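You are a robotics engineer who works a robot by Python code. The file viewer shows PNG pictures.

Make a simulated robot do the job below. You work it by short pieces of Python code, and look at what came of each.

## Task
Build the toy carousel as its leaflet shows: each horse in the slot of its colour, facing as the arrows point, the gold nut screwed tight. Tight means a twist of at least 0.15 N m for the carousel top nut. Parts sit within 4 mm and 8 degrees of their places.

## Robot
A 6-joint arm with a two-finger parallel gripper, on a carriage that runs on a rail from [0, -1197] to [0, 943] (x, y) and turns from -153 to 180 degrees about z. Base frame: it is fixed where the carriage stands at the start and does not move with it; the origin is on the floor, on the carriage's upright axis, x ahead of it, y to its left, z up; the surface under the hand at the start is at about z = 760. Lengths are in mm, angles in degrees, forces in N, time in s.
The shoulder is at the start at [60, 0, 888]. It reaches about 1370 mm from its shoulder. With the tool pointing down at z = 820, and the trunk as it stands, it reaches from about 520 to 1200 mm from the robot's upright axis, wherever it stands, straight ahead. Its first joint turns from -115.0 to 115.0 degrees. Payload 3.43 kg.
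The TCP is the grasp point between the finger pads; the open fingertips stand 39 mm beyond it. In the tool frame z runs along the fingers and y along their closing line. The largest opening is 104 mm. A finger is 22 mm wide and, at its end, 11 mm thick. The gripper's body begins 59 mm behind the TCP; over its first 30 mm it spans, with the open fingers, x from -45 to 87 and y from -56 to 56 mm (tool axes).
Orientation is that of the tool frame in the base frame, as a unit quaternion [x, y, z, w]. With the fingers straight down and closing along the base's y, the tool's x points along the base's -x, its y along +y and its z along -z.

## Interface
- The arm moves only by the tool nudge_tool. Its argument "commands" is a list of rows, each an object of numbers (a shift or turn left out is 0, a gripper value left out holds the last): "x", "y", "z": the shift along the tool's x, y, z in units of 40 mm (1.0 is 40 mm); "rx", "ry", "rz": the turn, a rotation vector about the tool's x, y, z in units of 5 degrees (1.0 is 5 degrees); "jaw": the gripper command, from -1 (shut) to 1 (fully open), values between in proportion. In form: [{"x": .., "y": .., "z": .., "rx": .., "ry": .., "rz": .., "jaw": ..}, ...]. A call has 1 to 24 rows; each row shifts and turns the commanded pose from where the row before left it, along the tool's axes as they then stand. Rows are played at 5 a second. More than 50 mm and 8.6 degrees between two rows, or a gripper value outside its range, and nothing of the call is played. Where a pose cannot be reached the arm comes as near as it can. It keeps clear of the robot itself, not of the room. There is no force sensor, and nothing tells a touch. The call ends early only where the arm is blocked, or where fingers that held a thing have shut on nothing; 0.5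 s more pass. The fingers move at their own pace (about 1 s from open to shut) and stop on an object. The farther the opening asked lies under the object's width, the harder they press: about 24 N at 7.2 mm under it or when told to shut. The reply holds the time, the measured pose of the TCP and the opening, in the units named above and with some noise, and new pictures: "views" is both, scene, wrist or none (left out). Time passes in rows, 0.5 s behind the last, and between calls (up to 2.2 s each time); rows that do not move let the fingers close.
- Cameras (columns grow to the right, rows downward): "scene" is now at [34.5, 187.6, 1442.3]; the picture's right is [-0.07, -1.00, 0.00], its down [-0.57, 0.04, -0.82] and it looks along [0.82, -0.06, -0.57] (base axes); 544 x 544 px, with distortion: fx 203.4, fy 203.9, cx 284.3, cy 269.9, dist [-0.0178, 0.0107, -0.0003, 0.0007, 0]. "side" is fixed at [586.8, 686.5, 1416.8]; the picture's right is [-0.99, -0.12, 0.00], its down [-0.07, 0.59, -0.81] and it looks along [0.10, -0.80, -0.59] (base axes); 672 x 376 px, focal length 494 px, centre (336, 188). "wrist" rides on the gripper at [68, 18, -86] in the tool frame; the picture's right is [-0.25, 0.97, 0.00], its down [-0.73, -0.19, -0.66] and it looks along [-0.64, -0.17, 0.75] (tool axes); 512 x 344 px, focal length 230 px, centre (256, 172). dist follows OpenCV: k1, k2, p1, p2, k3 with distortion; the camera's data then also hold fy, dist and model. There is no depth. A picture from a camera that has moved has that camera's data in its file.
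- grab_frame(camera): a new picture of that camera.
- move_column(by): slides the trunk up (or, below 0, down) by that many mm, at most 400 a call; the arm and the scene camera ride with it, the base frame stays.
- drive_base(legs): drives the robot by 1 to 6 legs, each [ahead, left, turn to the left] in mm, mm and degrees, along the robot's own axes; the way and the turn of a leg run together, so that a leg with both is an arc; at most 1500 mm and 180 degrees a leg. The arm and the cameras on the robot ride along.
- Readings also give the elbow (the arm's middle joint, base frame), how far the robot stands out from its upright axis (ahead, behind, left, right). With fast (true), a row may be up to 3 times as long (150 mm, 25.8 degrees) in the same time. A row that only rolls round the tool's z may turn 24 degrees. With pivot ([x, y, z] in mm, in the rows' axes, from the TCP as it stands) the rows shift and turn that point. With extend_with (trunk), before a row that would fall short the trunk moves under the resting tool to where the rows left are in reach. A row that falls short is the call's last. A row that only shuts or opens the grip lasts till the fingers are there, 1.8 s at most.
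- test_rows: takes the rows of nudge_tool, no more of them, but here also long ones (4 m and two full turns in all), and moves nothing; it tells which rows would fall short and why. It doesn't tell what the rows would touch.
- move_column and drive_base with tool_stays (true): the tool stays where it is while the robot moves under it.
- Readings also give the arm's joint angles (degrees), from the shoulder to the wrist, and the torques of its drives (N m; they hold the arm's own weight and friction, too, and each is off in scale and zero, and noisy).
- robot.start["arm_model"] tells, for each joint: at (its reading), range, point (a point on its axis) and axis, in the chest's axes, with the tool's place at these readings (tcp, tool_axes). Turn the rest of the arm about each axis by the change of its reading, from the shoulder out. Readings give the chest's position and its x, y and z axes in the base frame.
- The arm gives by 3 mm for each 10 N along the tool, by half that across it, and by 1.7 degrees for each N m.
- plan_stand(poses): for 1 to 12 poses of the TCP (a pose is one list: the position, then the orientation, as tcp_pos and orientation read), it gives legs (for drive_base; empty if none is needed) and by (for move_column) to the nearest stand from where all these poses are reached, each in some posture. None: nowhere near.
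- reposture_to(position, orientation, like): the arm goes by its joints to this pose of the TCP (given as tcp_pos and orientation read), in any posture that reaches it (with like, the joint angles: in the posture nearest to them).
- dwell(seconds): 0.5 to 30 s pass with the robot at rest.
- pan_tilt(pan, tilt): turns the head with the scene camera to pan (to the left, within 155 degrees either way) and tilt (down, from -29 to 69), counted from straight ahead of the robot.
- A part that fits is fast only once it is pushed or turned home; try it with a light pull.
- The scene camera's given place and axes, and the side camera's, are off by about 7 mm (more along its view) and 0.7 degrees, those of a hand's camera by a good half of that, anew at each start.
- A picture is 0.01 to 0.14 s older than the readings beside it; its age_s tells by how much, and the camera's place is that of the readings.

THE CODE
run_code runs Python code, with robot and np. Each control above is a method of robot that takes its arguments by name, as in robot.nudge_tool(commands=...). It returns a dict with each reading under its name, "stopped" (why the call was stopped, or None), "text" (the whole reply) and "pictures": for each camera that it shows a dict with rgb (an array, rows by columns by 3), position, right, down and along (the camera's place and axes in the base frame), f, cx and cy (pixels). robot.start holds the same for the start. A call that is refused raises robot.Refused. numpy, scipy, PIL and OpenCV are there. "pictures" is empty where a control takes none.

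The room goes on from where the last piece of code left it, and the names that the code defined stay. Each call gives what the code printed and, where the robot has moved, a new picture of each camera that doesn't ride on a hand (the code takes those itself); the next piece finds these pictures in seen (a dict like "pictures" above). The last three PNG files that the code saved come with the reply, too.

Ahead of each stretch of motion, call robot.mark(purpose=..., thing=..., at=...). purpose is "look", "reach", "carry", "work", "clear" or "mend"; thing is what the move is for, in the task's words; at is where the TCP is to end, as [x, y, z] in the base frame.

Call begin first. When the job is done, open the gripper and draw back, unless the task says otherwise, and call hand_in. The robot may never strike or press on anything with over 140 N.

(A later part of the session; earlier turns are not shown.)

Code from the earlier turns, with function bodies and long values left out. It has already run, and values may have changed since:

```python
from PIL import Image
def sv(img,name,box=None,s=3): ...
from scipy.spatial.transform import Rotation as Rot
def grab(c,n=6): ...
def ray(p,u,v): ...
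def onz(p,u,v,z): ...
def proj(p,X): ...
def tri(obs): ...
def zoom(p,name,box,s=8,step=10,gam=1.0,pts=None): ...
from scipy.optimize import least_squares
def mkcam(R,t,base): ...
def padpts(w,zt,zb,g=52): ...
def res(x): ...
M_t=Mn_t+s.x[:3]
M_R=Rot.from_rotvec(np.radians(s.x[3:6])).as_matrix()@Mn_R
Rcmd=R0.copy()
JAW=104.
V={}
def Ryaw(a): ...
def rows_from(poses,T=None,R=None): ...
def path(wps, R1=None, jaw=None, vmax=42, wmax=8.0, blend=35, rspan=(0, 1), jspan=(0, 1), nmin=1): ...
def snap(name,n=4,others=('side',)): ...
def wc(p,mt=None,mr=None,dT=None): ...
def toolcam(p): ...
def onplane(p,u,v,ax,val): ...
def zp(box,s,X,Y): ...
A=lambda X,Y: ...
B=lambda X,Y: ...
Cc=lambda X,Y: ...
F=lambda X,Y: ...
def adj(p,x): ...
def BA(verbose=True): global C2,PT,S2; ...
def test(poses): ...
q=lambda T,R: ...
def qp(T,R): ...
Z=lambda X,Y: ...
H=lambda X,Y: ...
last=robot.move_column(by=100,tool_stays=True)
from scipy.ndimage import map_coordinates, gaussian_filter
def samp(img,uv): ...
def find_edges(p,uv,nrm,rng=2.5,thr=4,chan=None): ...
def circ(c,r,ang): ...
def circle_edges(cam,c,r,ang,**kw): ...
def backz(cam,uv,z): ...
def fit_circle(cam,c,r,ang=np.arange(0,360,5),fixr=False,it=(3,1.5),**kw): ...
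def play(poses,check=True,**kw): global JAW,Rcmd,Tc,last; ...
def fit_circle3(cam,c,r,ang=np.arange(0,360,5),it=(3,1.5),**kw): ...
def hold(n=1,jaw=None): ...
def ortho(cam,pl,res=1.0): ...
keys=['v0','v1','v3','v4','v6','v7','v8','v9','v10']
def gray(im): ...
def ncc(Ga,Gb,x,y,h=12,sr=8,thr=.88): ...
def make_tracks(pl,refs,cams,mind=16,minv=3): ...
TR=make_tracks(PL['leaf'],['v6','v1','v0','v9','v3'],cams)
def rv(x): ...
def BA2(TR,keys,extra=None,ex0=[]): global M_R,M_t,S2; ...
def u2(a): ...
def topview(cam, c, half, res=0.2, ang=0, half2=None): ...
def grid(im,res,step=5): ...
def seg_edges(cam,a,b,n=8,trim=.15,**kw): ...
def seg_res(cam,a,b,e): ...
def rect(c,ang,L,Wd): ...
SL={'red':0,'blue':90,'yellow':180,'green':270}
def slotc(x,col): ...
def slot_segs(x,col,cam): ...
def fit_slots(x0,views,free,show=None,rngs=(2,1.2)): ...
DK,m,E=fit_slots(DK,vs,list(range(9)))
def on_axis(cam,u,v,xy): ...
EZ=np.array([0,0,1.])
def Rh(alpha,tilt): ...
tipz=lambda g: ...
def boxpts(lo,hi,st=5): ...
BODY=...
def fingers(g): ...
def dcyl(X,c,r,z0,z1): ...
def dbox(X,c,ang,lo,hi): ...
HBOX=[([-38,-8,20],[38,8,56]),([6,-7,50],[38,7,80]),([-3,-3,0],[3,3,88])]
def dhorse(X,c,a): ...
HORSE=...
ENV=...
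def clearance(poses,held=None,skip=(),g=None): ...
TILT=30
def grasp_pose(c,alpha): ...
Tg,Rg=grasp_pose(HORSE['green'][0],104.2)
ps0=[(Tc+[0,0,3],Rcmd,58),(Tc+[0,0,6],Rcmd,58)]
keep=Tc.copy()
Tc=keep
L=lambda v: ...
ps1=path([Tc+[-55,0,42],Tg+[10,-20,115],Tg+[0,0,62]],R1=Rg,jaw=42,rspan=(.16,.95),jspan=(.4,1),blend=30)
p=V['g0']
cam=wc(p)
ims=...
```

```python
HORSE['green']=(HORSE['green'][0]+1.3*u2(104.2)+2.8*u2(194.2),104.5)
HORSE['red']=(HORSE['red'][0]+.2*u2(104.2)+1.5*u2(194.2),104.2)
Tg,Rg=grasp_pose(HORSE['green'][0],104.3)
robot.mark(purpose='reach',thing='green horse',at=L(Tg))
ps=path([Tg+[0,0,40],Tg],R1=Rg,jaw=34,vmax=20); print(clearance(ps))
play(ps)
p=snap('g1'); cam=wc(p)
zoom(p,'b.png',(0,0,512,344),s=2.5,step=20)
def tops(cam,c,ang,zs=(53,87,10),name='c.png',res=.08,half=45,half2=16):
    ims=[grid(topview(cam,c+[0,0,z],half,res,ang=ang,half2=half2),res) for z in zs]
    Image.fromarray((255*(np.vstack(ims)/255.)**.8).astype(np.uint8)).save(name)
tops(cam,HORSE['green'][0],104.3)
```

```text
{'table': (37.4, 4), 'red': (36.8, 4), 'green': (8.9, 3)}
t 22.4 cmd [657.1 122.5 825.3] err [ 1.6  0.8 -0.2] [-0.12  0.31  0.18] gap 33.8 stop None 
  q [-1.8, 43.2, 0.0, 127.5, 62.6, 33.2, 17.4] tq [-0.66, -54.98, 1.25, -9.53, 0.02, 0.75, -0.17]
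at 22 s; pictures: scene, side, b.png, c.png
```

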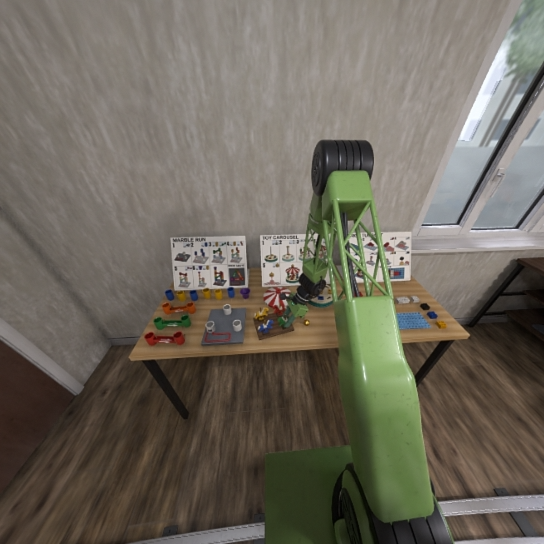

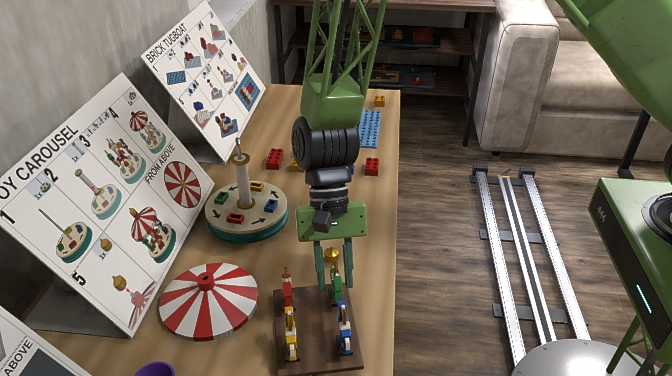

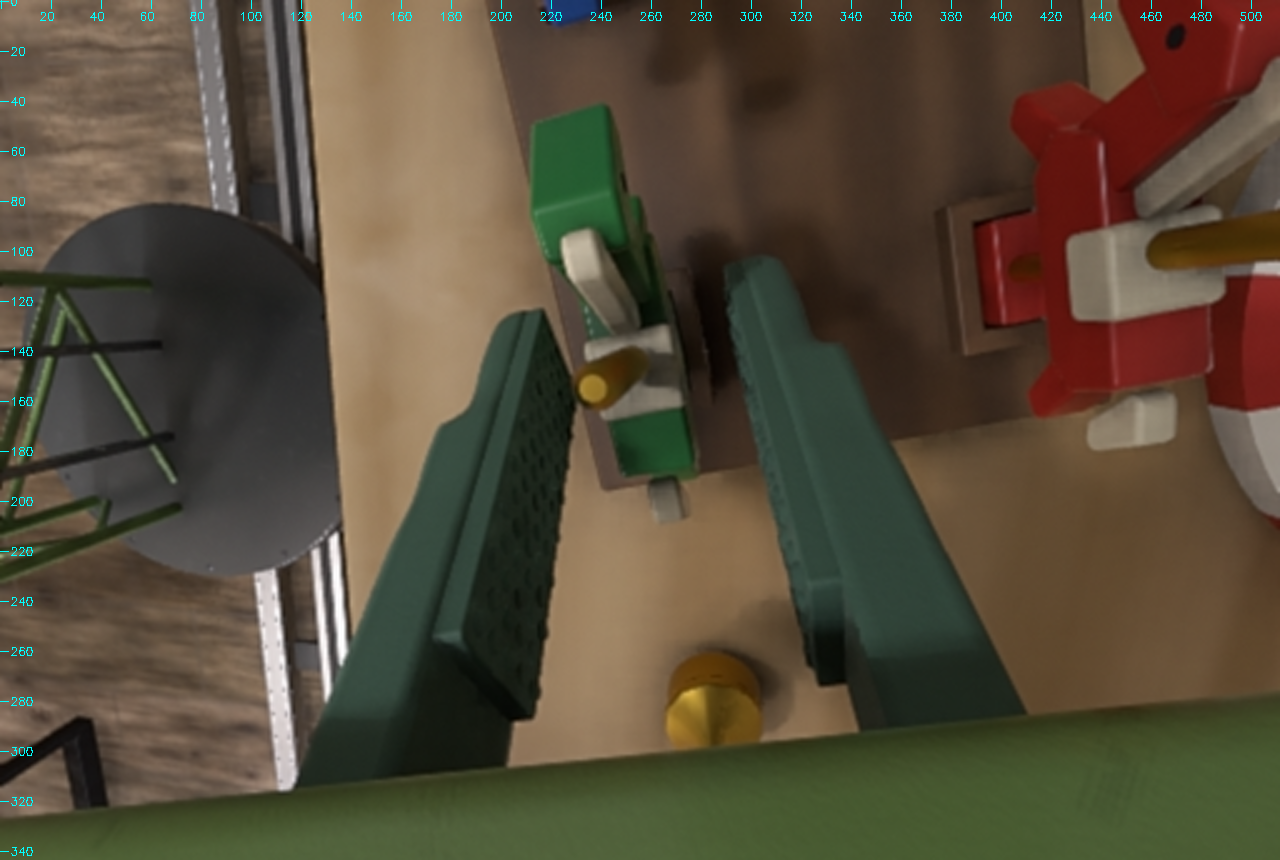

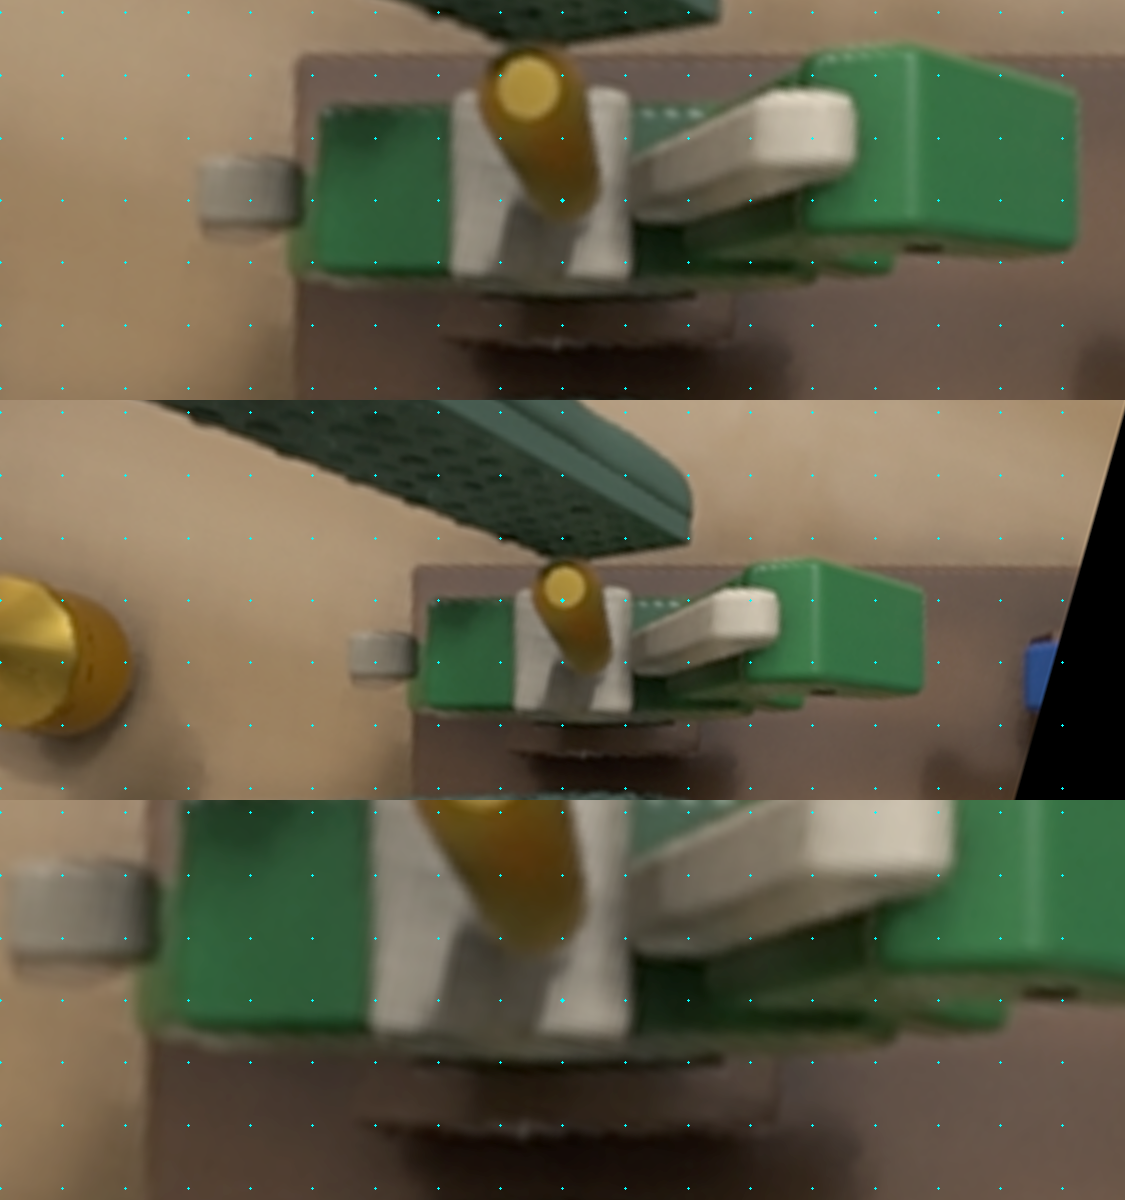

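```python
p=V['g1']
zoom(p,'a.png',(365,20,512,190),s=7,gam=.7)
zoom(p,'b.png',(200,30,300,215),s=7,gam=.7)
zoom(V['v10']['side'],'c.png',(268,255,358,325),s=14,gam=.6,step=5)
```

```text
at 22 s; pictures: a.png, b.png, c.png
```

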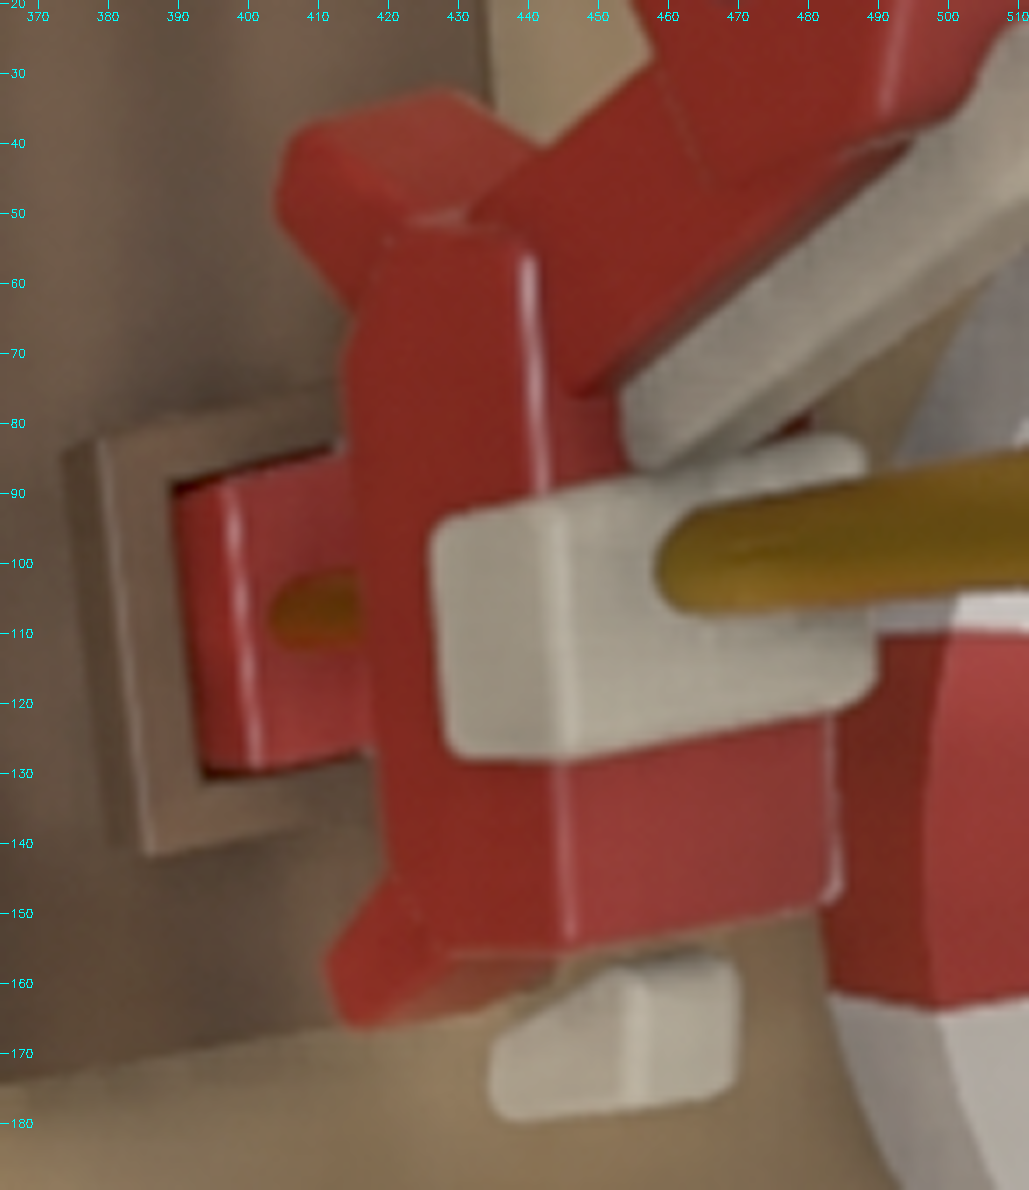

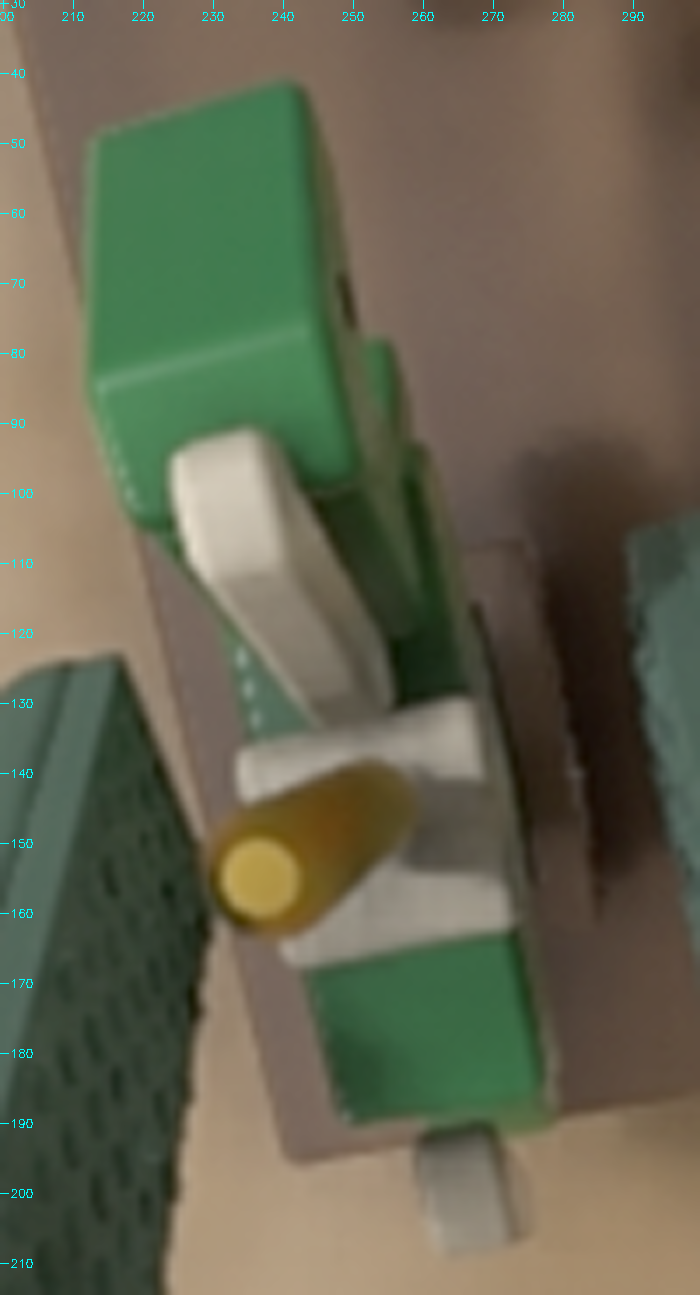

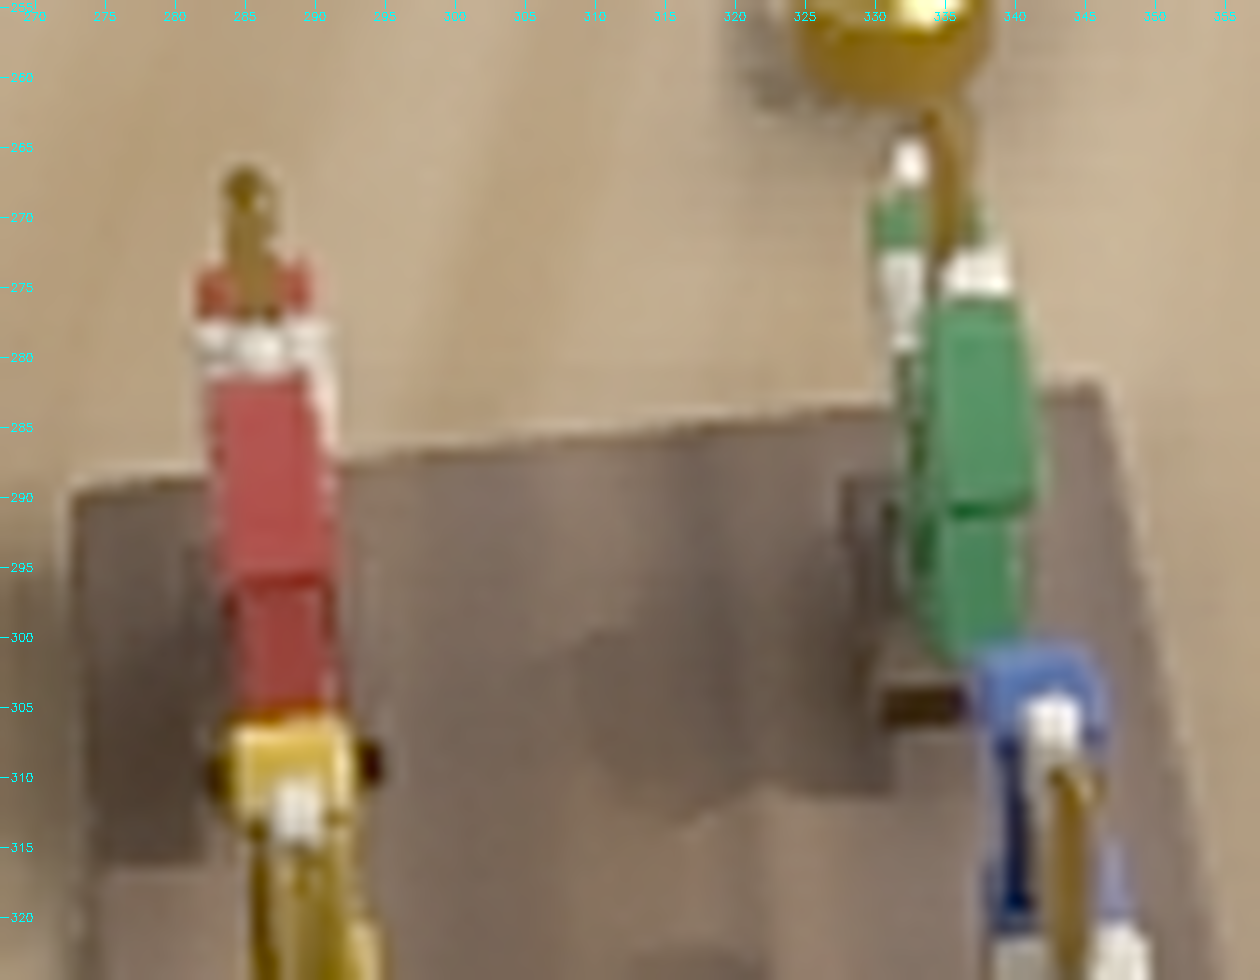

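```python
a0=lambda X,Y: zp((225,65),9,X,Y); b0=lambda X,Y: zp((335,30),8,X,Y); a1=lambda X,Y: zp((200,30),7,X,Y); b1=lambda X,Y: zp((365,20),7,X,Y); s1=lambda X,Y: zp((268,255),14,X,Y)
O2={'gpole':{'g0':a0(282,666),'g1':a1(259,879),'S':s1(948,108)},
'gsad_fl':{'g0':a0(222,596),'g1':a1(234,745)},'gsad_fr':{'g0':a0(421,552),'g1':a1(473,694)},'gsad_bl':{'g0':a0(260,779),'g1':a1(283,972)},'gsad_br':{'g0':a0(455,741),'g1':a1(516,926)},
'ghead_l':{'g0':a0(130,135),'g1':a1(89,137),'S':s1(1038,497)},'ghead_r':{'g0':a0(292,92),'g1':a1(304,76),'S':s1(935,505)},
'gtail':{'g0':a0(415,1024),'g1':a1(475,1251),'S':s1(909,138)},
'tray1':{'g0':a0(231,997),'g1':a1(285,1165),'S':s1(1102,382)},
'gsock_fr':{'g0':a0(456,418),'g1':a1(531,536),'S':s1(880,690)},
'rpole':{'g0':b0(655,594),'S':s1(247,186)},
'rsad_fl':{'g0':b0(313,586),'g1':b1(548,497)},'rsad_bl':{'g0':b0(338,767),'g1':b1(570,761)},'rsad_fr':{'g0':b0(511,546),'g1':b1(864,428)},'rsad_br':{'g0':b0(527,731),'g1':b1(878,704)},
'rpolefoot':{'g0':b0(413,633),'g1':b1(708,563)},
'rtab_fl':{'g0':b0(181,549),'g1':b1(227,478)},'rtab_bl':{'g0':b0(216,777),'g1':b1(258,769)},'rtab_pole':{'g0':b0(238,655),'g1':b1(307,615)},
'rsock_fl':{'g0':b0(89,519),'g1':b1(96,437)},'rsock_bl':{'g0':b0(141,843),'g1':b1(147,858)},
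'rin_fl':{'g0':b0(146,557),'g1':b1(169,483)},'rin_bl':{'g0':b0(179,789),'g1':b1(203,783)},
'rsock_flb':{'g0':b0(75,524),'g1':b1(60,455)},
'rbody_bl':{'g0':b0(351,897),'g1':b1(572,952)},'rbody_br':{'g0':b0(522,866),'g1':b1(842,903)},
'rhead_l':{'g0':b0(318,116),'S':s1(338,570)},'rhead_r':{'g0':b0(489,70),'S':s1(220,578)},
'reye':{'g0':b0(358,275),'g1':F(1176,37)},
}
def BA3(O,keys,vert=()):
    names=list(O); c0=lambda k: S2 if k=='S' else wc(V[k])
    X0=np.array([tri([(c0(k),*uv) for k,uv in O[n].items()])[0] for n in names]); nk=len(keys)
    pri=np.array([np.r_[V[k]['Tm']-V[k]['T'],np.degrees(Rot.from_matrix(V[k]['Rm']@V[k]['R'].T).as_rotvec())] for k in keys])
    def res(x):
        cs={k:wc(V[k],dT=x[6*i:6*i+6]) for i,k in enumerate(keys)}; X=dict(zip(names,x[6*nk:].reshape(-1,3))); o=[]
        for n in names:
            for k,uv in O[n].items(): o+=list((proj(cs.get(k) or c0(k),X[n])[0]-uv)/.3)
        o+=list(((x[:6*nk].reshape(-1,6)-pri)/np.array([.7,.7,.4,.1,.1,.1])).ravel())
        return np.array(o)
    s=least_squares(res,np.r_[pri.ravel(),X0.ravel()],loss='soft_l1')
    for i,k in enumerate(keys): V[k]['d']=s.x[6*i:6*i+6]; print(k,V[k]['d'].round(2),pri[i].round(2))
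    print(np.sqrt(np.mean(s.fun**2)))
    return dict(zip(names,s.x[6*nk:].reshape(-1,3)))
X2=BA3(O2,['g0','g1'])
def loc(X,c,a): return (np.array(X)-c)@np.stack([u2(a),u2(a+90),EZ],1)
for n,X in X2.items(): print(n,X.round(1),loc(X,HORSE['red' if n[0]=='r' else 'green'][0],104.3).round(1))
```

```text
g0 [ 1.36  1.06 -0.28 -0.16  0.27  0.21] [ 0.29  0.83  0.1  -0.12  0.31  0.28]
g1 [ 1.87  0.94 -0.01 -0.09  0.34  0.23] [ 1.61  0.85 -0.2  -0.12  0.31  0.18]
0.7746196054951134
gpole [656.  132.2 854.3] [ 0.7 -1.4 88.3]
gsad_fl [646.5 135.2 817.2] [ 6.   7.1 51.2]
gsad_fr [663.  139.4 837.1] [ 5.9 -9.9 71.1]
gsad_bl [650.  121.1 817.9] [-8.6  7.2 51.9]
gsad_br [664.7 124.6 816.2] [-8.8 -7.9 50.2]
ghead_l [641.1 166.8 829.2] [37.9  4.5 63.2]
ghead_r [652.4 169.5 829.4] [37.8 -7.1 63.4]
gtail [663.2 103.8 819.6] [-28.6  -1.3  53.6]
tray1 [640.8  91.4 767.4] [-35.   23.5   1.4]
gsock_fr [662.2 151.2 775.7] [ 17.6 -12.1   9.7]
rpole [734.1 152.3 853.6] [ 1.1 -1.2 87.6]
rsad_fl [725.8 155.3 819.9] [ 5.9  6.1 53.9]
rsad_bl [729.6 141.7 819.8] [-8.2  5.8 53.8]
rsad_fr [739.7 158.7 820.3] [ 5.9 -8.2 54.3]
rsad_br [742.4 145.1 821.6] [-8.1 -7.5 55.6]
rpolefoot [733.1 151.9 821.5] [ 0.9 -0.1 55.5]
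rtab_fl [726.9 162.2 778.9] [12.4  3.4 12.9]
rtab_bl [733.5 140.4 776.8] [-10.3   2.4  10.8]
rtab_pole [732.2 151.9 783.2] [ 1.1  0.8 17.2]
rsock_fl [718.9 165.9 773.5] [17.9 10.2  7.5]
rsock_bl [728.4 132.8 771.2] [-16.5   9.1   5.2]
rin_fl [724.8 162.4 773.8] [13.1  5.4  7.8]
rin_bl [730.9 139.1 773.5] [-11.    5.1   7.5]
rsock_flb [720.6 166.7 760.4] [18.3  8.4 -5.6]
rbody_bl [732.4 131.2 818.5] [-19.    5.6  52.5]
rbody_br [744.7 134.6 819.4] [-18.7  -7.1  53.4]
rhead_l [718.5 186.4 829.6] [37.9  5.5 63.6]
rhead_r [729.6 189.2 829.6] [37.9 -5.9 63.6]
reye [721.7 175.1 832.8] [26.2  5.2 66.8]
at 22 s; pictures: none, as the robot has not moved
```

```python
Ms=[V[k]['Rm'].T@np.stack([V[k]['right'],V[k]['down'],V[k]['along']],1) for k in V]
Mnom=Rot.from_matrix(Ms).mean().as_matrix()
def fine(p): return np.degrees(Rot.from_matrix(np.stack([p['right'],p['down'],p['along']],1)@Mnom.T@p['R'].T).as_rotvec())
for k in V: print(k,fine(V[k]).round(2))
T1=Tc+1.0*u2(194.3)
play([(T1,Rcmd,26),(T1,Rcmd,0),(T1,Rcmd,0)])
p=snap('g2'); p['d']=V['g1']['d'].copy(); print(fine(p)); cam=wc(p)
zoom(p,'b.png',(0,0,512,344),s=2.5,step=20)
tops(cam,np.array([656,132.3,766]),104.4,zs=(54,88,9))
```

```text
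v0 [ 0.05 -0.    0.07]
v1 [-0.06 -0.07  0.11]
v2 [ 0.08 -0.01  0.03]
v3 [0.06 0.03 0.02]
v4 [ 0.    0.02 -0.03]
v5 [ 0.06 -0.    0.08]
v6 [ 0.04 -0.1  -0.02]
v7 [ 0.01 -0.03  0.05]
v8 [ 0.07 -0.08  0.06]
v9 [ 0.04 -0.07 -0.01]
v10 [ 0.   -0.22  0.02]
g0 [-0.12  0.31  0.2 ]
g1 [-0.16  0.3   0.07]
t 23.3 cmd [656.1 122.2 825.3] err [ 1.4  0.8 -0.2] [-0.12  0.31  0.18] gap 13.9 stop None 
  q [-1.8, 43.2, 0.0, 127.6, 62.7, 33.1, 17.1] tq [-2.69, -53.63, 0.75, -5.98, 0.09, 0.89, -0.1]
[-0.14846975  0.24836529  0.11478682]
at 23 s; pictures: scene, side, b.png, c.png
```

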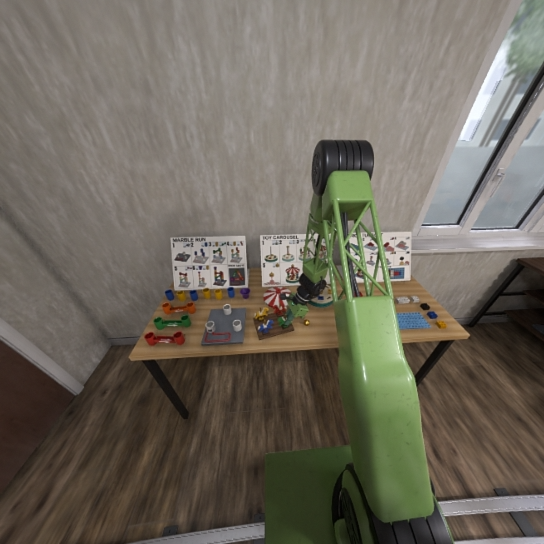

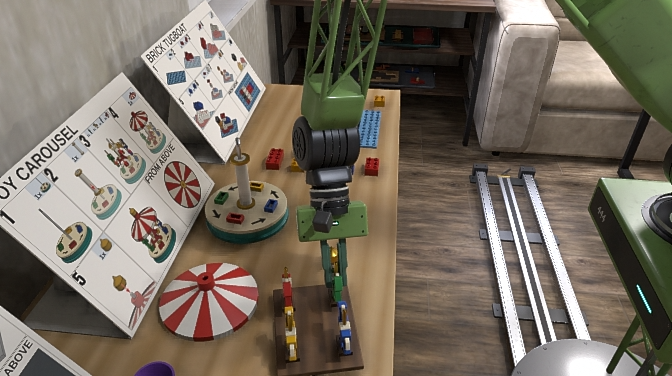

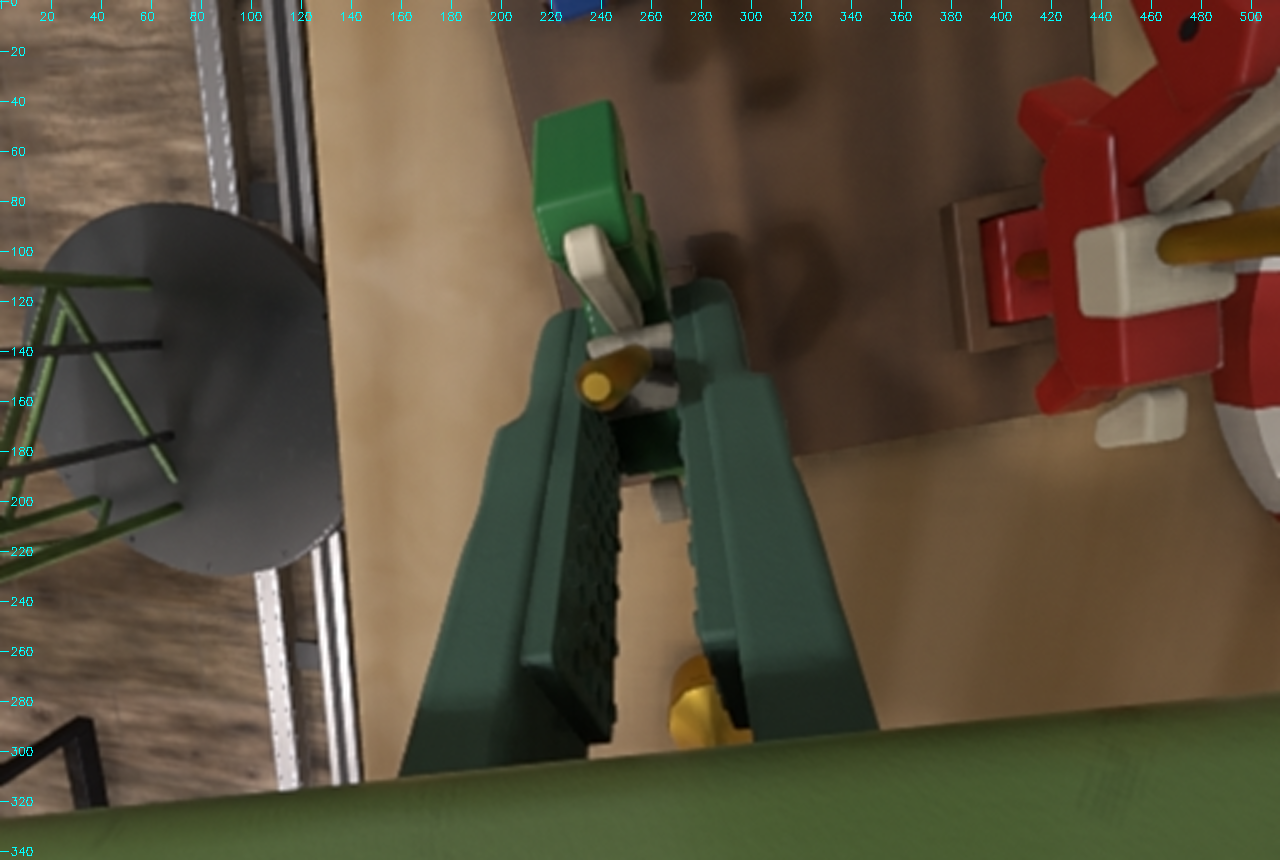

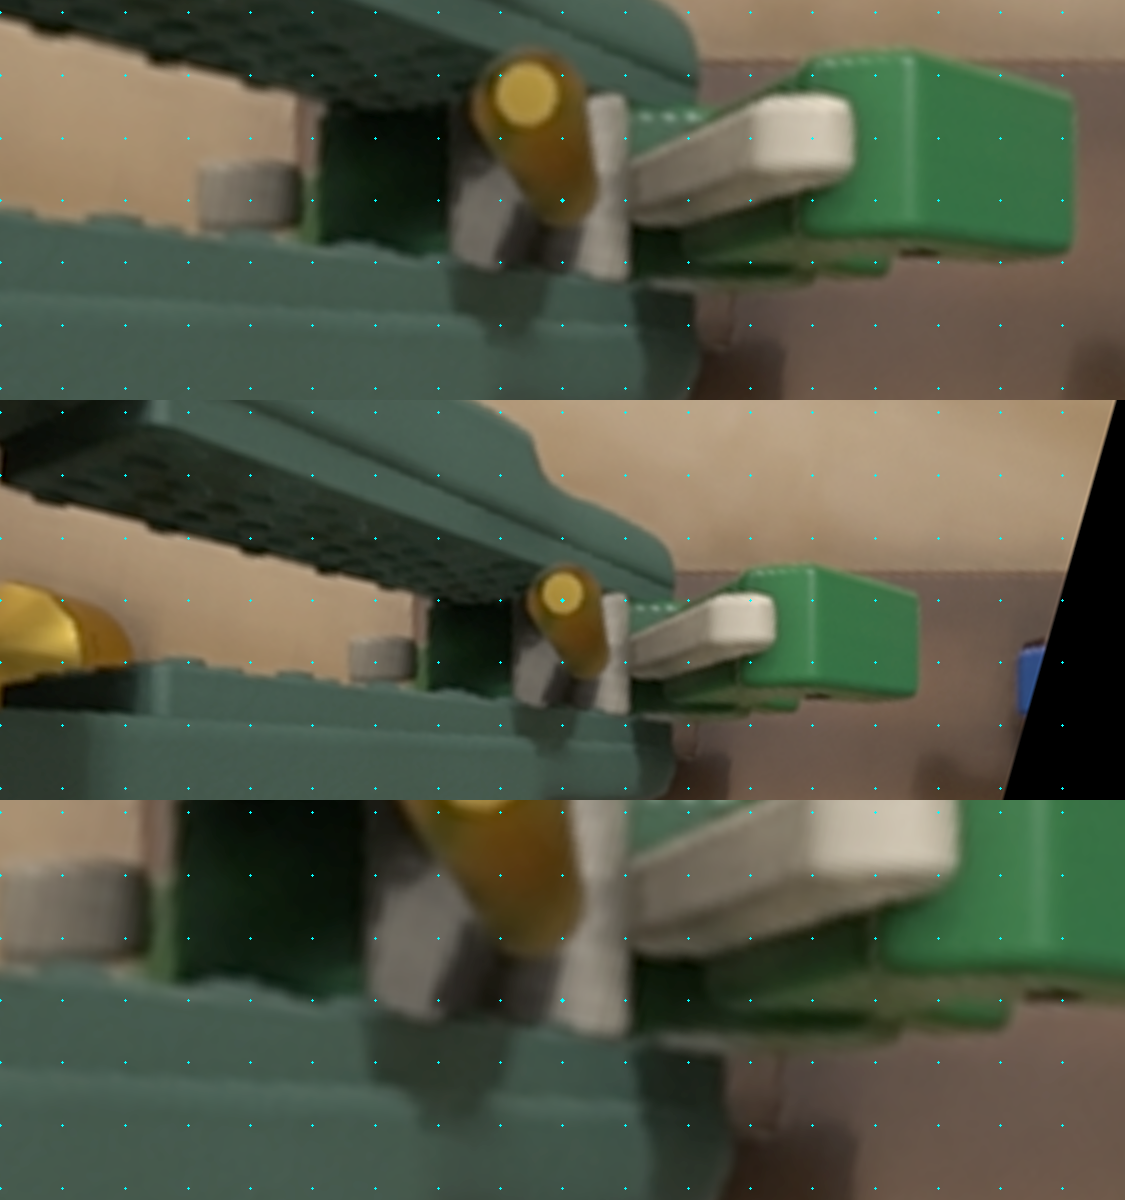

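```python
def rays(cam,uv):
    uv=np.atleast_2d(uv); d=((uv[:,0]-cam['cx'])/cam['f'])[:,None]*cam['right']+((uv[:,1]-cam['cy'])/cam['f'])[:,None]*cam['down']+cam['along']; return d
def backz(cam,uv,z):
    d=rays(cam,uv); return cam['position']+d*((z-cam['position'][2])/d[:,2])[:,None]
def cres(cam,e,c,r):
    X=backz(cam,e,c[2]); return (np.linalg.norm(X[:,:2]-c[:2],axis=1)-r)*cam['f']/((X-cam['position'])@cam['along'])
def cyl_edges(cam,xy,r,z0,z1,**kw):
    v=np.r_[xy-cam['position'][:2],0]; v/=np.linalg.norm(v); n=np.cross(EZ,v)
    return [seg_edges(cam,np.r_[xy,z0]+sg*r*n,np.r_[xy,z1]+sg*r*n,n=14,trim=0,**kw) for sg in (1,-1)]
def cyl_res(cam,es,xy,r):
    o=[]
    for e,sg in zip(es,(1,-1)):
        d=rays(cam,e); h=np.linalg.norm(d[:,:2],axis=1); w=xy-cam['position'][:2]
        o.append(((w[0]*d[:,1]-w[1]*d[:,0])/h-sg*r)*cam['f']*h/np.linalg.norm(w))
    return np.concatenate(o)
CE=[]
for k in ['v6','v7','v8','v9','v10']:
    CE.append((k,'deck',fit_circle(wc(V[k]),[864.26,-77.7,790],83.07,ang=np.r_[-135:-60:5,50:110:5],it=(1.5,))[2]))
for k in ['v9','v10']:
    f_=fit_circle(wc(V[k]),[864.2,-77.1,948],3.1,ang=np.r_[-60:61:12,150:210:12],it=(2,1.2)); print(k,f_[0],f_[1],f_[3]); CE.append((k,'tip',f_[2]))
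RE={k:cyl_edges(wc(V[k]),np.array([864.2,-77.1]),4,z0,945,rng=2) for k,z0 in [('v9',930),('v10',910)]}
for k in ['v3','v4']:
    CE.append((k,'ctop',fit_circle(wc(V[k]),[613.8,-131.6,869.4],11.1,ang=np.r_[0:360:12])[2]))
    CE.append((k,'cfoot',fit_circle(wc(V[k]),[613.5,-132,764],12,ang=np.r_[100:250:8])[2]))
TE=cyl_edges(wc(V['v4']),np.array([613.8,-131.8]),12,775,835,rng=2)
CE.append(('v6','held',fit_circle(wc(V['v6']),V['v6']['T']+[2,0,-2.6],11.1,ang=np.r_[0:360:12])[2]))
def extra(cs,x):
    o=[]
    for k,n,e in CE:
        if n=='held':
            cam=cs[k]; Rm=np.stack([cam['right'],cam['down'],cam['along']],1)
            o.append(cres(cam,e,x[12:15],x[9])); continue
        c,r={'deck':(x[[0,1,2]],x[3]),'tip':(x[[0,1,4]],x[5]),'ctop':(x[[6,7,8]],x[9]),'cfoot':(x[[6,7,10]],x[11])}[n]
        o.append(cres(cs[k],e,c,r)*(.4 if n=='tip' else 1))
    for k in RE: o.append(cyl_res(cs[k],RE[k],x[:2],x[15])*.5)
    o.append(cyl_res(cs['v4'],TE,x[6:8],x[11]))
    return np.concatenate(o)/.2
ex,sd=BA2(TR,keys,extra,[864.26,-77.7,790,83,948,3,613.8,-131.6,869.4,11.1,764,12,853.5,-108.7,1071.4,4]); print(ex.round(2),sd.round(2))
print('held column in hand',ex[12:15]-V['v6']['T']-V['v6']['d'][:3])
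zoom(V['v10'],'b.png',(225,135,295,285),s=7,pts=np.vstack(RE['v10']+[e for k,n,e in CE if k=='v10' and n=='tip']))
```

```text
v9 [864.3513186  -76.73925759 948.        ] 3.004105462759941 0.07470275772660706
v10 [864.95610919 -77.22384955 948.        ] 3.3980902454827278 0.13953009378802594
med 0.030804018182848836 mount [ 0.24 -0.79 -0.04 -0.28 -0.09 -0.27] [0.1  0.14 0.25 0.03 0.07 0.08] [ 58.74  13.39 -72.45] side [-5.15 -0.57 -5.93 -0.37  0.38  0.21] pad [ 20.6 -28.9] [-0.3 -0.2  0.1  0.2  0.4 -0.1 -0.2  0.6  0.   0.1 -0.5  0.1  0.6  0.2
 -0.6 -0.7]
v0 [-0.83 -0.77  0.2  -0.01  0.02 -0.02] [ 0.1 -0.7  0.4]
v1 [-1.54 -0.85  0.21  0.02 -0.01 -0.  ] [-1.3  0.  -0.1]
v3 [-0.5  -0.38 -0.26  0.02 -0.02 -0.02] [ 0.8 -0.3 -0.5]
v4 [-0.95 -0.04 -0.06  0.01 -0.04  0.03] [ 0.  -1.8 -0.1]
v6 [ 1.89  0.22 -0.34  0.02  0.04 -0.  ] [ 2.4  0.6 -1. ]
v7 [ 1.17  0.25 -0.37  0.    0.04 -0.01] [ 2.4  0.4 -0.1]
v8 [ 0.16  0.11 -0.2   0.05 -0.01 -0.01] [ 1.6 -0.2 -0.1]
v9 [-0.02  1.03  0.25  0.02  0.03 -0.  ] [1.  0.2 0.5]
v10 [ 0.48  0.39  0.57  0.   -0.05  0.02] [ 0.9  0.5 -0.2]
[ 863.95  -76.66  790.68   82.95  948.68    3.15  614.29 -131.69  868.71
   11.2   760.     12.28  854.45 -108.97 1070.41    3.69] [0.56 0.43 0.75 0.2  0.47 0.04 0.66 0.56 0.97 0.08 1.75 0.1  0.66 0.44
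 0.63 0.03]
held column in hand [ 1.07314383 -0.44901356 -3.24754837]
at 23 s; pictures: b.png
```

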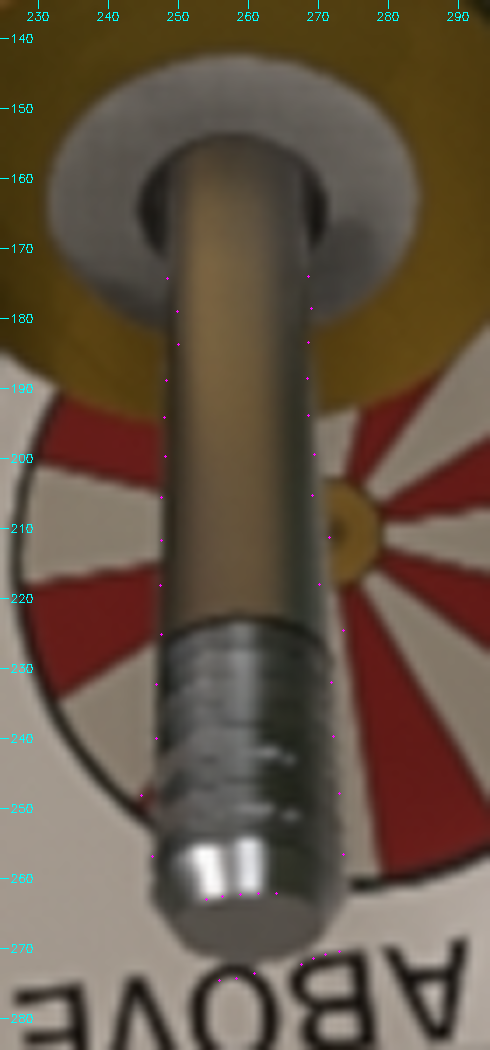

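```python
CE=[(k,n,e) if not(k=='v10' and n=='tip') else (k,n,np.array([zp((225,135),7,X,Y) for X,Y in [(207,899),(240,895),(275,894),(300,903),(320,925),(305,948),(275,960),(240,963),(205,957),(180,945),(168,925)]])) for k,n,e in CE]
ex,sd=BA2(TR,keys,extra,ex); print(ex.round(2))
print('held column in hand',ex[12:15]-V['v6']['T']-V['v6']['d'][:3])
vs=[(wc(V[k]),['red','yellow']) for k in ['v7','v8','v9','v10']]+[(wc(V['v6']),['red']),(wc(V['v3']),['yellow','blue']),(wc(V['v4']),['yellow'])]
DK,m,E=fit_slots(DK,vs,list(range(9))); print(DK.round(2),m)
DZ,DR=ex[2],ex[3]
for n in ['gsad_fr','rsock_flb']: O2.pop(n,None)
X2=BA3(O2,['g0','g1'])
for n,X in X2.items(): print(n,X.round(1),loc(X,np.r_[X2['rpole' if n[0]=='r' else 'gpole'][:2],766],104.4).round(1))
def blob(p,uv,r=7,chan=(.5,.5,0),frac=.5):
    im=p['rgb'].astype(float)@np.array(chan); uv=np.array(uv,float)
    for i in range(5):
        g=np.arange(-r,r+.01,.25); dx,dy=np.meshgrid(g,g); a=map_coordinates(im,[uv[1]+dy,uv[0]+dx],order=1); rr=np.hypot(dx,dy)
        hi=np.median(a[rr<r*.35]); lo=np.percentile(a[(rr>r*.85)&(rr<r)],80); m=(a>lo+(hi-lo)*frac)&(rr<r)
        uv+=[dx[m].mean(),dy[m].mean()]
    return uv,np.sqrt(m.sum()/16/np.pi)
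print(blob(V['g0'],(256,138.5),4.2),blob(V['g1'],(236.5,155),7.3),blob(V['g2'],(238,154),7.3))
```

```text
med 0.030984419223415216 mount [ 0.3  -0.73  0.08 -0.26 -0.15 -0.25] [0.1  0.14 0.25 0.03 0.07 0.08] [ 58.79  13.44 -72.33] side [-4.98  0.09 -5.75 -0.34  0.36  0.26] pad [ 20.6 -28.8] [-0.4 -0.2  0.   0.2  0.4 -0.1 -0.1  0.6  0.1  0.  -0.4  0.   0.6  0.3
 -0.6 -0.7]
v0 [-0.89 -0.79  0.31 -0.02  0.01 -0.02] [ 0.1 -0.7  0.4]
v1 [-1.58 -0.81  0.13  0.02 -0.01 -0.  ] [-1.3  0.  -0.1]
v3 [-0.43 -0.35 -0.32  0.02 -0.   -0.01] [ 0.8 -0.3 -0.5]
v4 [-0.77 -0.04 -0.11  0.02 -0.04  0.03] [ 0.  -1.8 -0.1]
v6 [ 1.79  0.24 -0.31  0.02  0.04 -0.  ] [ 2.4  0.6 -1. ]
v7 [ 1.08  0.27 -0.35  0.    0.03 -0.01] [ 2.4  0.4 -0.1]
v8 [ 0.1   0.12 -0.18  0.05 -0.02 -0.01] [ 1.6 -0.2 -0.1]
v9 [-0.03  0.97  0.21  0.02 -0.01  0.  ] [1.  0.2 0.5]
v10 [ 0.58  0.37  0.61 -0.   -0.05  0.02] [ 0.9  0.5 -0.2]
[ 864.24  -76.75  790.63   82.95  948.31    2.91  614.42 -131.67  868.68
   11.19  760.45   12.25  854.3  -108.93 1070.46    3.7 ]
held column in hand [ 1.03035565 -0.42758314 -3.22831846]
[864.16 -76.76  82.44 802.48  53.89  22.24  10.62  30.31  18.19] 0.18037152087425687
g0 [ 0.97  0.87 -0.3  -0.14  0.3   0.22] [ 0.29  0.83  0.1  -0.12  0.31  0.28]
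g1 [ 1.7   0.81  0.18 -0.11  0.33  0.21] [ 1.61  0.85 -0.2  -0.12  0.31  0.18]
0.8012069642810518
gpole [655.8 132.2 855.4] [ 0.   0.  89.4]
gsad_fl [646.4 135.1 818. ] [ 5.1  8.4 52. ]
gsad_bl [649.9 121.  818.5] [-9.4  8.6 52.5]
gsad_br [664.5 124.4 816.4] [-9.7 -6.5 50.4]
ghead_l [641.  166.4 830.1] [36.8  5.8 64.1]
ghead_r [652.2 169.2 830.3] [36.7 -5.7 64.3]
gtail [663.  104.  820.7] [-29.2   0.   54.7]
tray1 [640.9  91.5 768.1] [-35.7  24.6   2.1]
gsock_fr [662.1 151.  776.6] [ 16.7 -10.8  10.6]
rpole [733.4 152.2 854.5] [ 0.   0.  88.5]
rsad_fl [725.4 155.1 820.7] [ 4.9  7.  54.7]
rsad_bl [729.2 141.6 820.6] [-9.2  6.8 54.6]
rsad_fr [739.3 158.6 821.2] [ 4.8 -7.2 55.2]
rsad_br [742.  144.9 822.5] [-9.1 -6.5 56.5]
rpolefoot [732.7 151.8 822.3] [-0.2  0.8 56.3]
rtab_fl [726.6 162.  780. ] [11.3  4.2 14. ]
rtab_bl [733.2 140.3 777.9] [-11.4   3.2  11.9]
rtab_pole [731.9 151.8 784.3] [ 0.   1.6 18.3]
rsock_fl [718.6 165.7 774.5] [16.8 11.   8.5]
rsock_bl [728.2 132.7 772.3] [-17.5   9.9   6.3]
rin_fl [724.5 162.2 774.8] [11.9  6.1  8.8]
rin_bl [730.7 139.  774.6] [-12.1   6.    8.6]
rbody_bl [732.  131.2 819.3] [-20.    6.6  53.3]
rbody_br [744.2 134.5 820.3] [-19.8  -6.1  54.3]
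rhead_l [718.  186.1 830.5] [36.7  6.5 64.5]
rhead_r [729.  188.9 830.5] [36.7 -4.9 64.5]
reye [721.2 174.9 833.6] [25.   6.2 67.6]
(array([255.77542235, 138.95032261]), np.float64(2.475371751684577)) (array([236.64366865, 154.86442838]), np.float64(5.3262903231170515)) (array([237.94483006, 154.19365129]), np.float64(5.424368175567929))
at 23 s; pictures: none, as the robot has not moved
```

```python
YM=-.43
def tab_in_hand(p,uv0=(238,154)):
    uv,rad=blob(p,uv0,7.3); top=onplane(toolcam(p),*uv,1,YM); Rm=rv(fine(p))@p['R']; dn=Rm.T@-EZ; dn[1]=0
    top2=onz(mkcam(Rm@M_R,Rm@M_t,p),*uv,854.6-p['T'][2]); top2=Rm.T@top2
    print('pole px',uv.round(2),round(rad,2),'top',top.round(2),top2.round(2),'z',(p['T']+Rm@top)[2].round(1))
    tab=top2+dn*(854.6-767); tab[1]=YM; return tab,uv
TAB,UVP=tab_in_hand(V['g2']); print(TAB)
def held_pts(col):
    c,a=HORSE[col]; X=np.vstack([boxpts(*b,4) for b in HBOX+[([-11,-5,1],[11,5,16])]])@np.stack([u2(a),u2(a+90),EZ],0)+c; return (X-Tc)@Rcmd
HP=held_pts('green'); HORSE.pop('green')
def place_pose(col,alpha,ztab,dk=None):
    dk=DK if dk is None else dk; R=Rh(alpha,TILT); c=slotc(dk,col); c[2]=ztab; return c-R@TAB,R
Tp,Rp=place_pose('green',DK[2],813); print(Tp)
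ps=path([Tc+[0,0,16]],vmax=10)
keep=Tc.copy(); Tc=ps[-1][0]
ps2=path([Tc+[0,0,55],[760,60,935],[Tp[0]+8,Tp[1]+65,940],Tp+[0,0,55],Tp],R1=Rp,rspan=(.15,.7),blend=40); Tc=keep; ps+=ps2
print(len(ps),clearance(ps,HP,g=14),test(ps))
```

```text
pole px [237.94 154.19] 5.42 top [ 23.06  -0.43 -20.94] [ 22.86  -0.51 -20.65] z 854.9
[-20.83548113  -0.43        55.27509558]
[916.75091231 -93.41687401 871.28737753]
17 {'rod': (12.8, 16), 'column': (9.3, 15), 'deck': (19.0, 16), 'table': (6.7, 0), 'red': (32.0, 7), 'blue': (17.8, 0)} every row is in reach
at 23 s; pictures: scene, side
```

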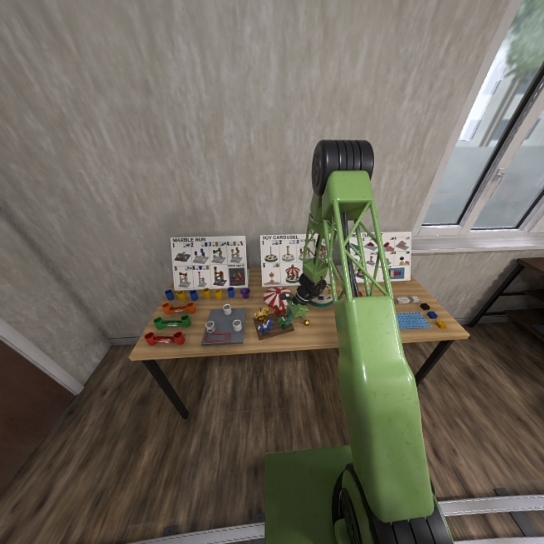

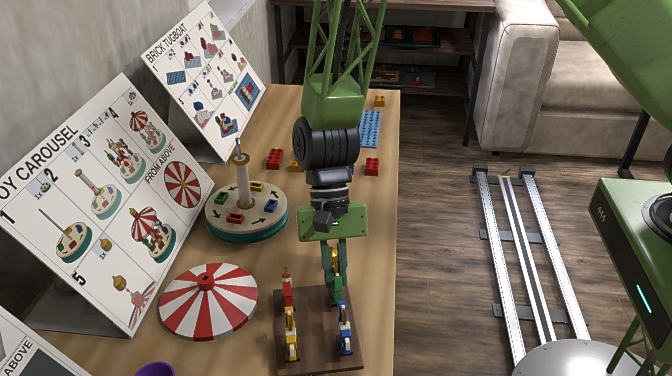

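```python
BIAS=np.array([1.0,.7,0])
def chain(*fs):
    global Tc,Rcmd
    k=(Tc.copy(),Rcmd.copy()); out=[]
    for f in fs:
        out+=f(); Tc,Rcmd=out[-1][0].copy(),out[-1][1].copy()
    Tc,Rcmd=k; return out
Tp=Tp-BIAS
ps=chain(lambda:[(Tc+[0,0,4],Rcmd,None),(Tc+[0,0,14],Rcmd,None)],lambda:path([Tc+[0,0,55],[760,60,935],[Tp[0]+8,Tp[1]+65,940],Tp+[2,0,60],Tp+[0,0,20]],R1=Rp,rspan=(.15,.7),blend=40),lambda:[(Tp+[0,0,8],Rp,None),(Tp,Rp,None)])
print(clearance(ps,HP,g=14))
robot.mark(purpose='carry',thing='green horse',at=L(Tp-[0,0,20]))
play(ps)
p=snap('g3',others=('side','scene')); p['d']=np.r_[BIAS,fine(p)]; print(p['d']); cam=wc(p); print(blob(p,UVP,7.3))
zoom(p,'b.png',(0,0,512,344),s=2.5,step=20,pts=proj(cam,np.vstack([circ(np.r_[DK[:2],DZ],DR,np.arange(0,360,10))]+[[s[0][0] for s in slot_segs(DK,c,cam)] for c in SL])))
zoom(p['side'],'c.png',(190,140,260,220),s=14,step=5,gam=.8)
zoom(p['scene'],'a.png',(295,255,345,310),s=16,step=5,gam=.8)
```

```text
{'rod': (13.5, 16), 'column': (8.5, 14), 'deck': (19.0, 16), 'table': (7.0, 0), 'red': (31.3, 5), 'blue': (17.8, 0)}
t 27.2 cmd [915.8 -94.1 871.3] err [1.2 0.1 0.7] [-0.03 -0.13  0.22] gap 13.9 stop None 
  q [13.4, 49.5, 0.0, 93.9, 41.8, 48.3, 52.2] tq [-3.17, -70.49, 0.98, -13.51, 0.26, 0.47, 0.04]
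[ 1.          0.7         0.         -0.01790722 -0.20766468  0.33784532]
(array([238.30937142, 153.6295656 ]), np.float64(5.316944307278186))
at 27 s; pictures: scene, side, b.png, c.png, a.png
```

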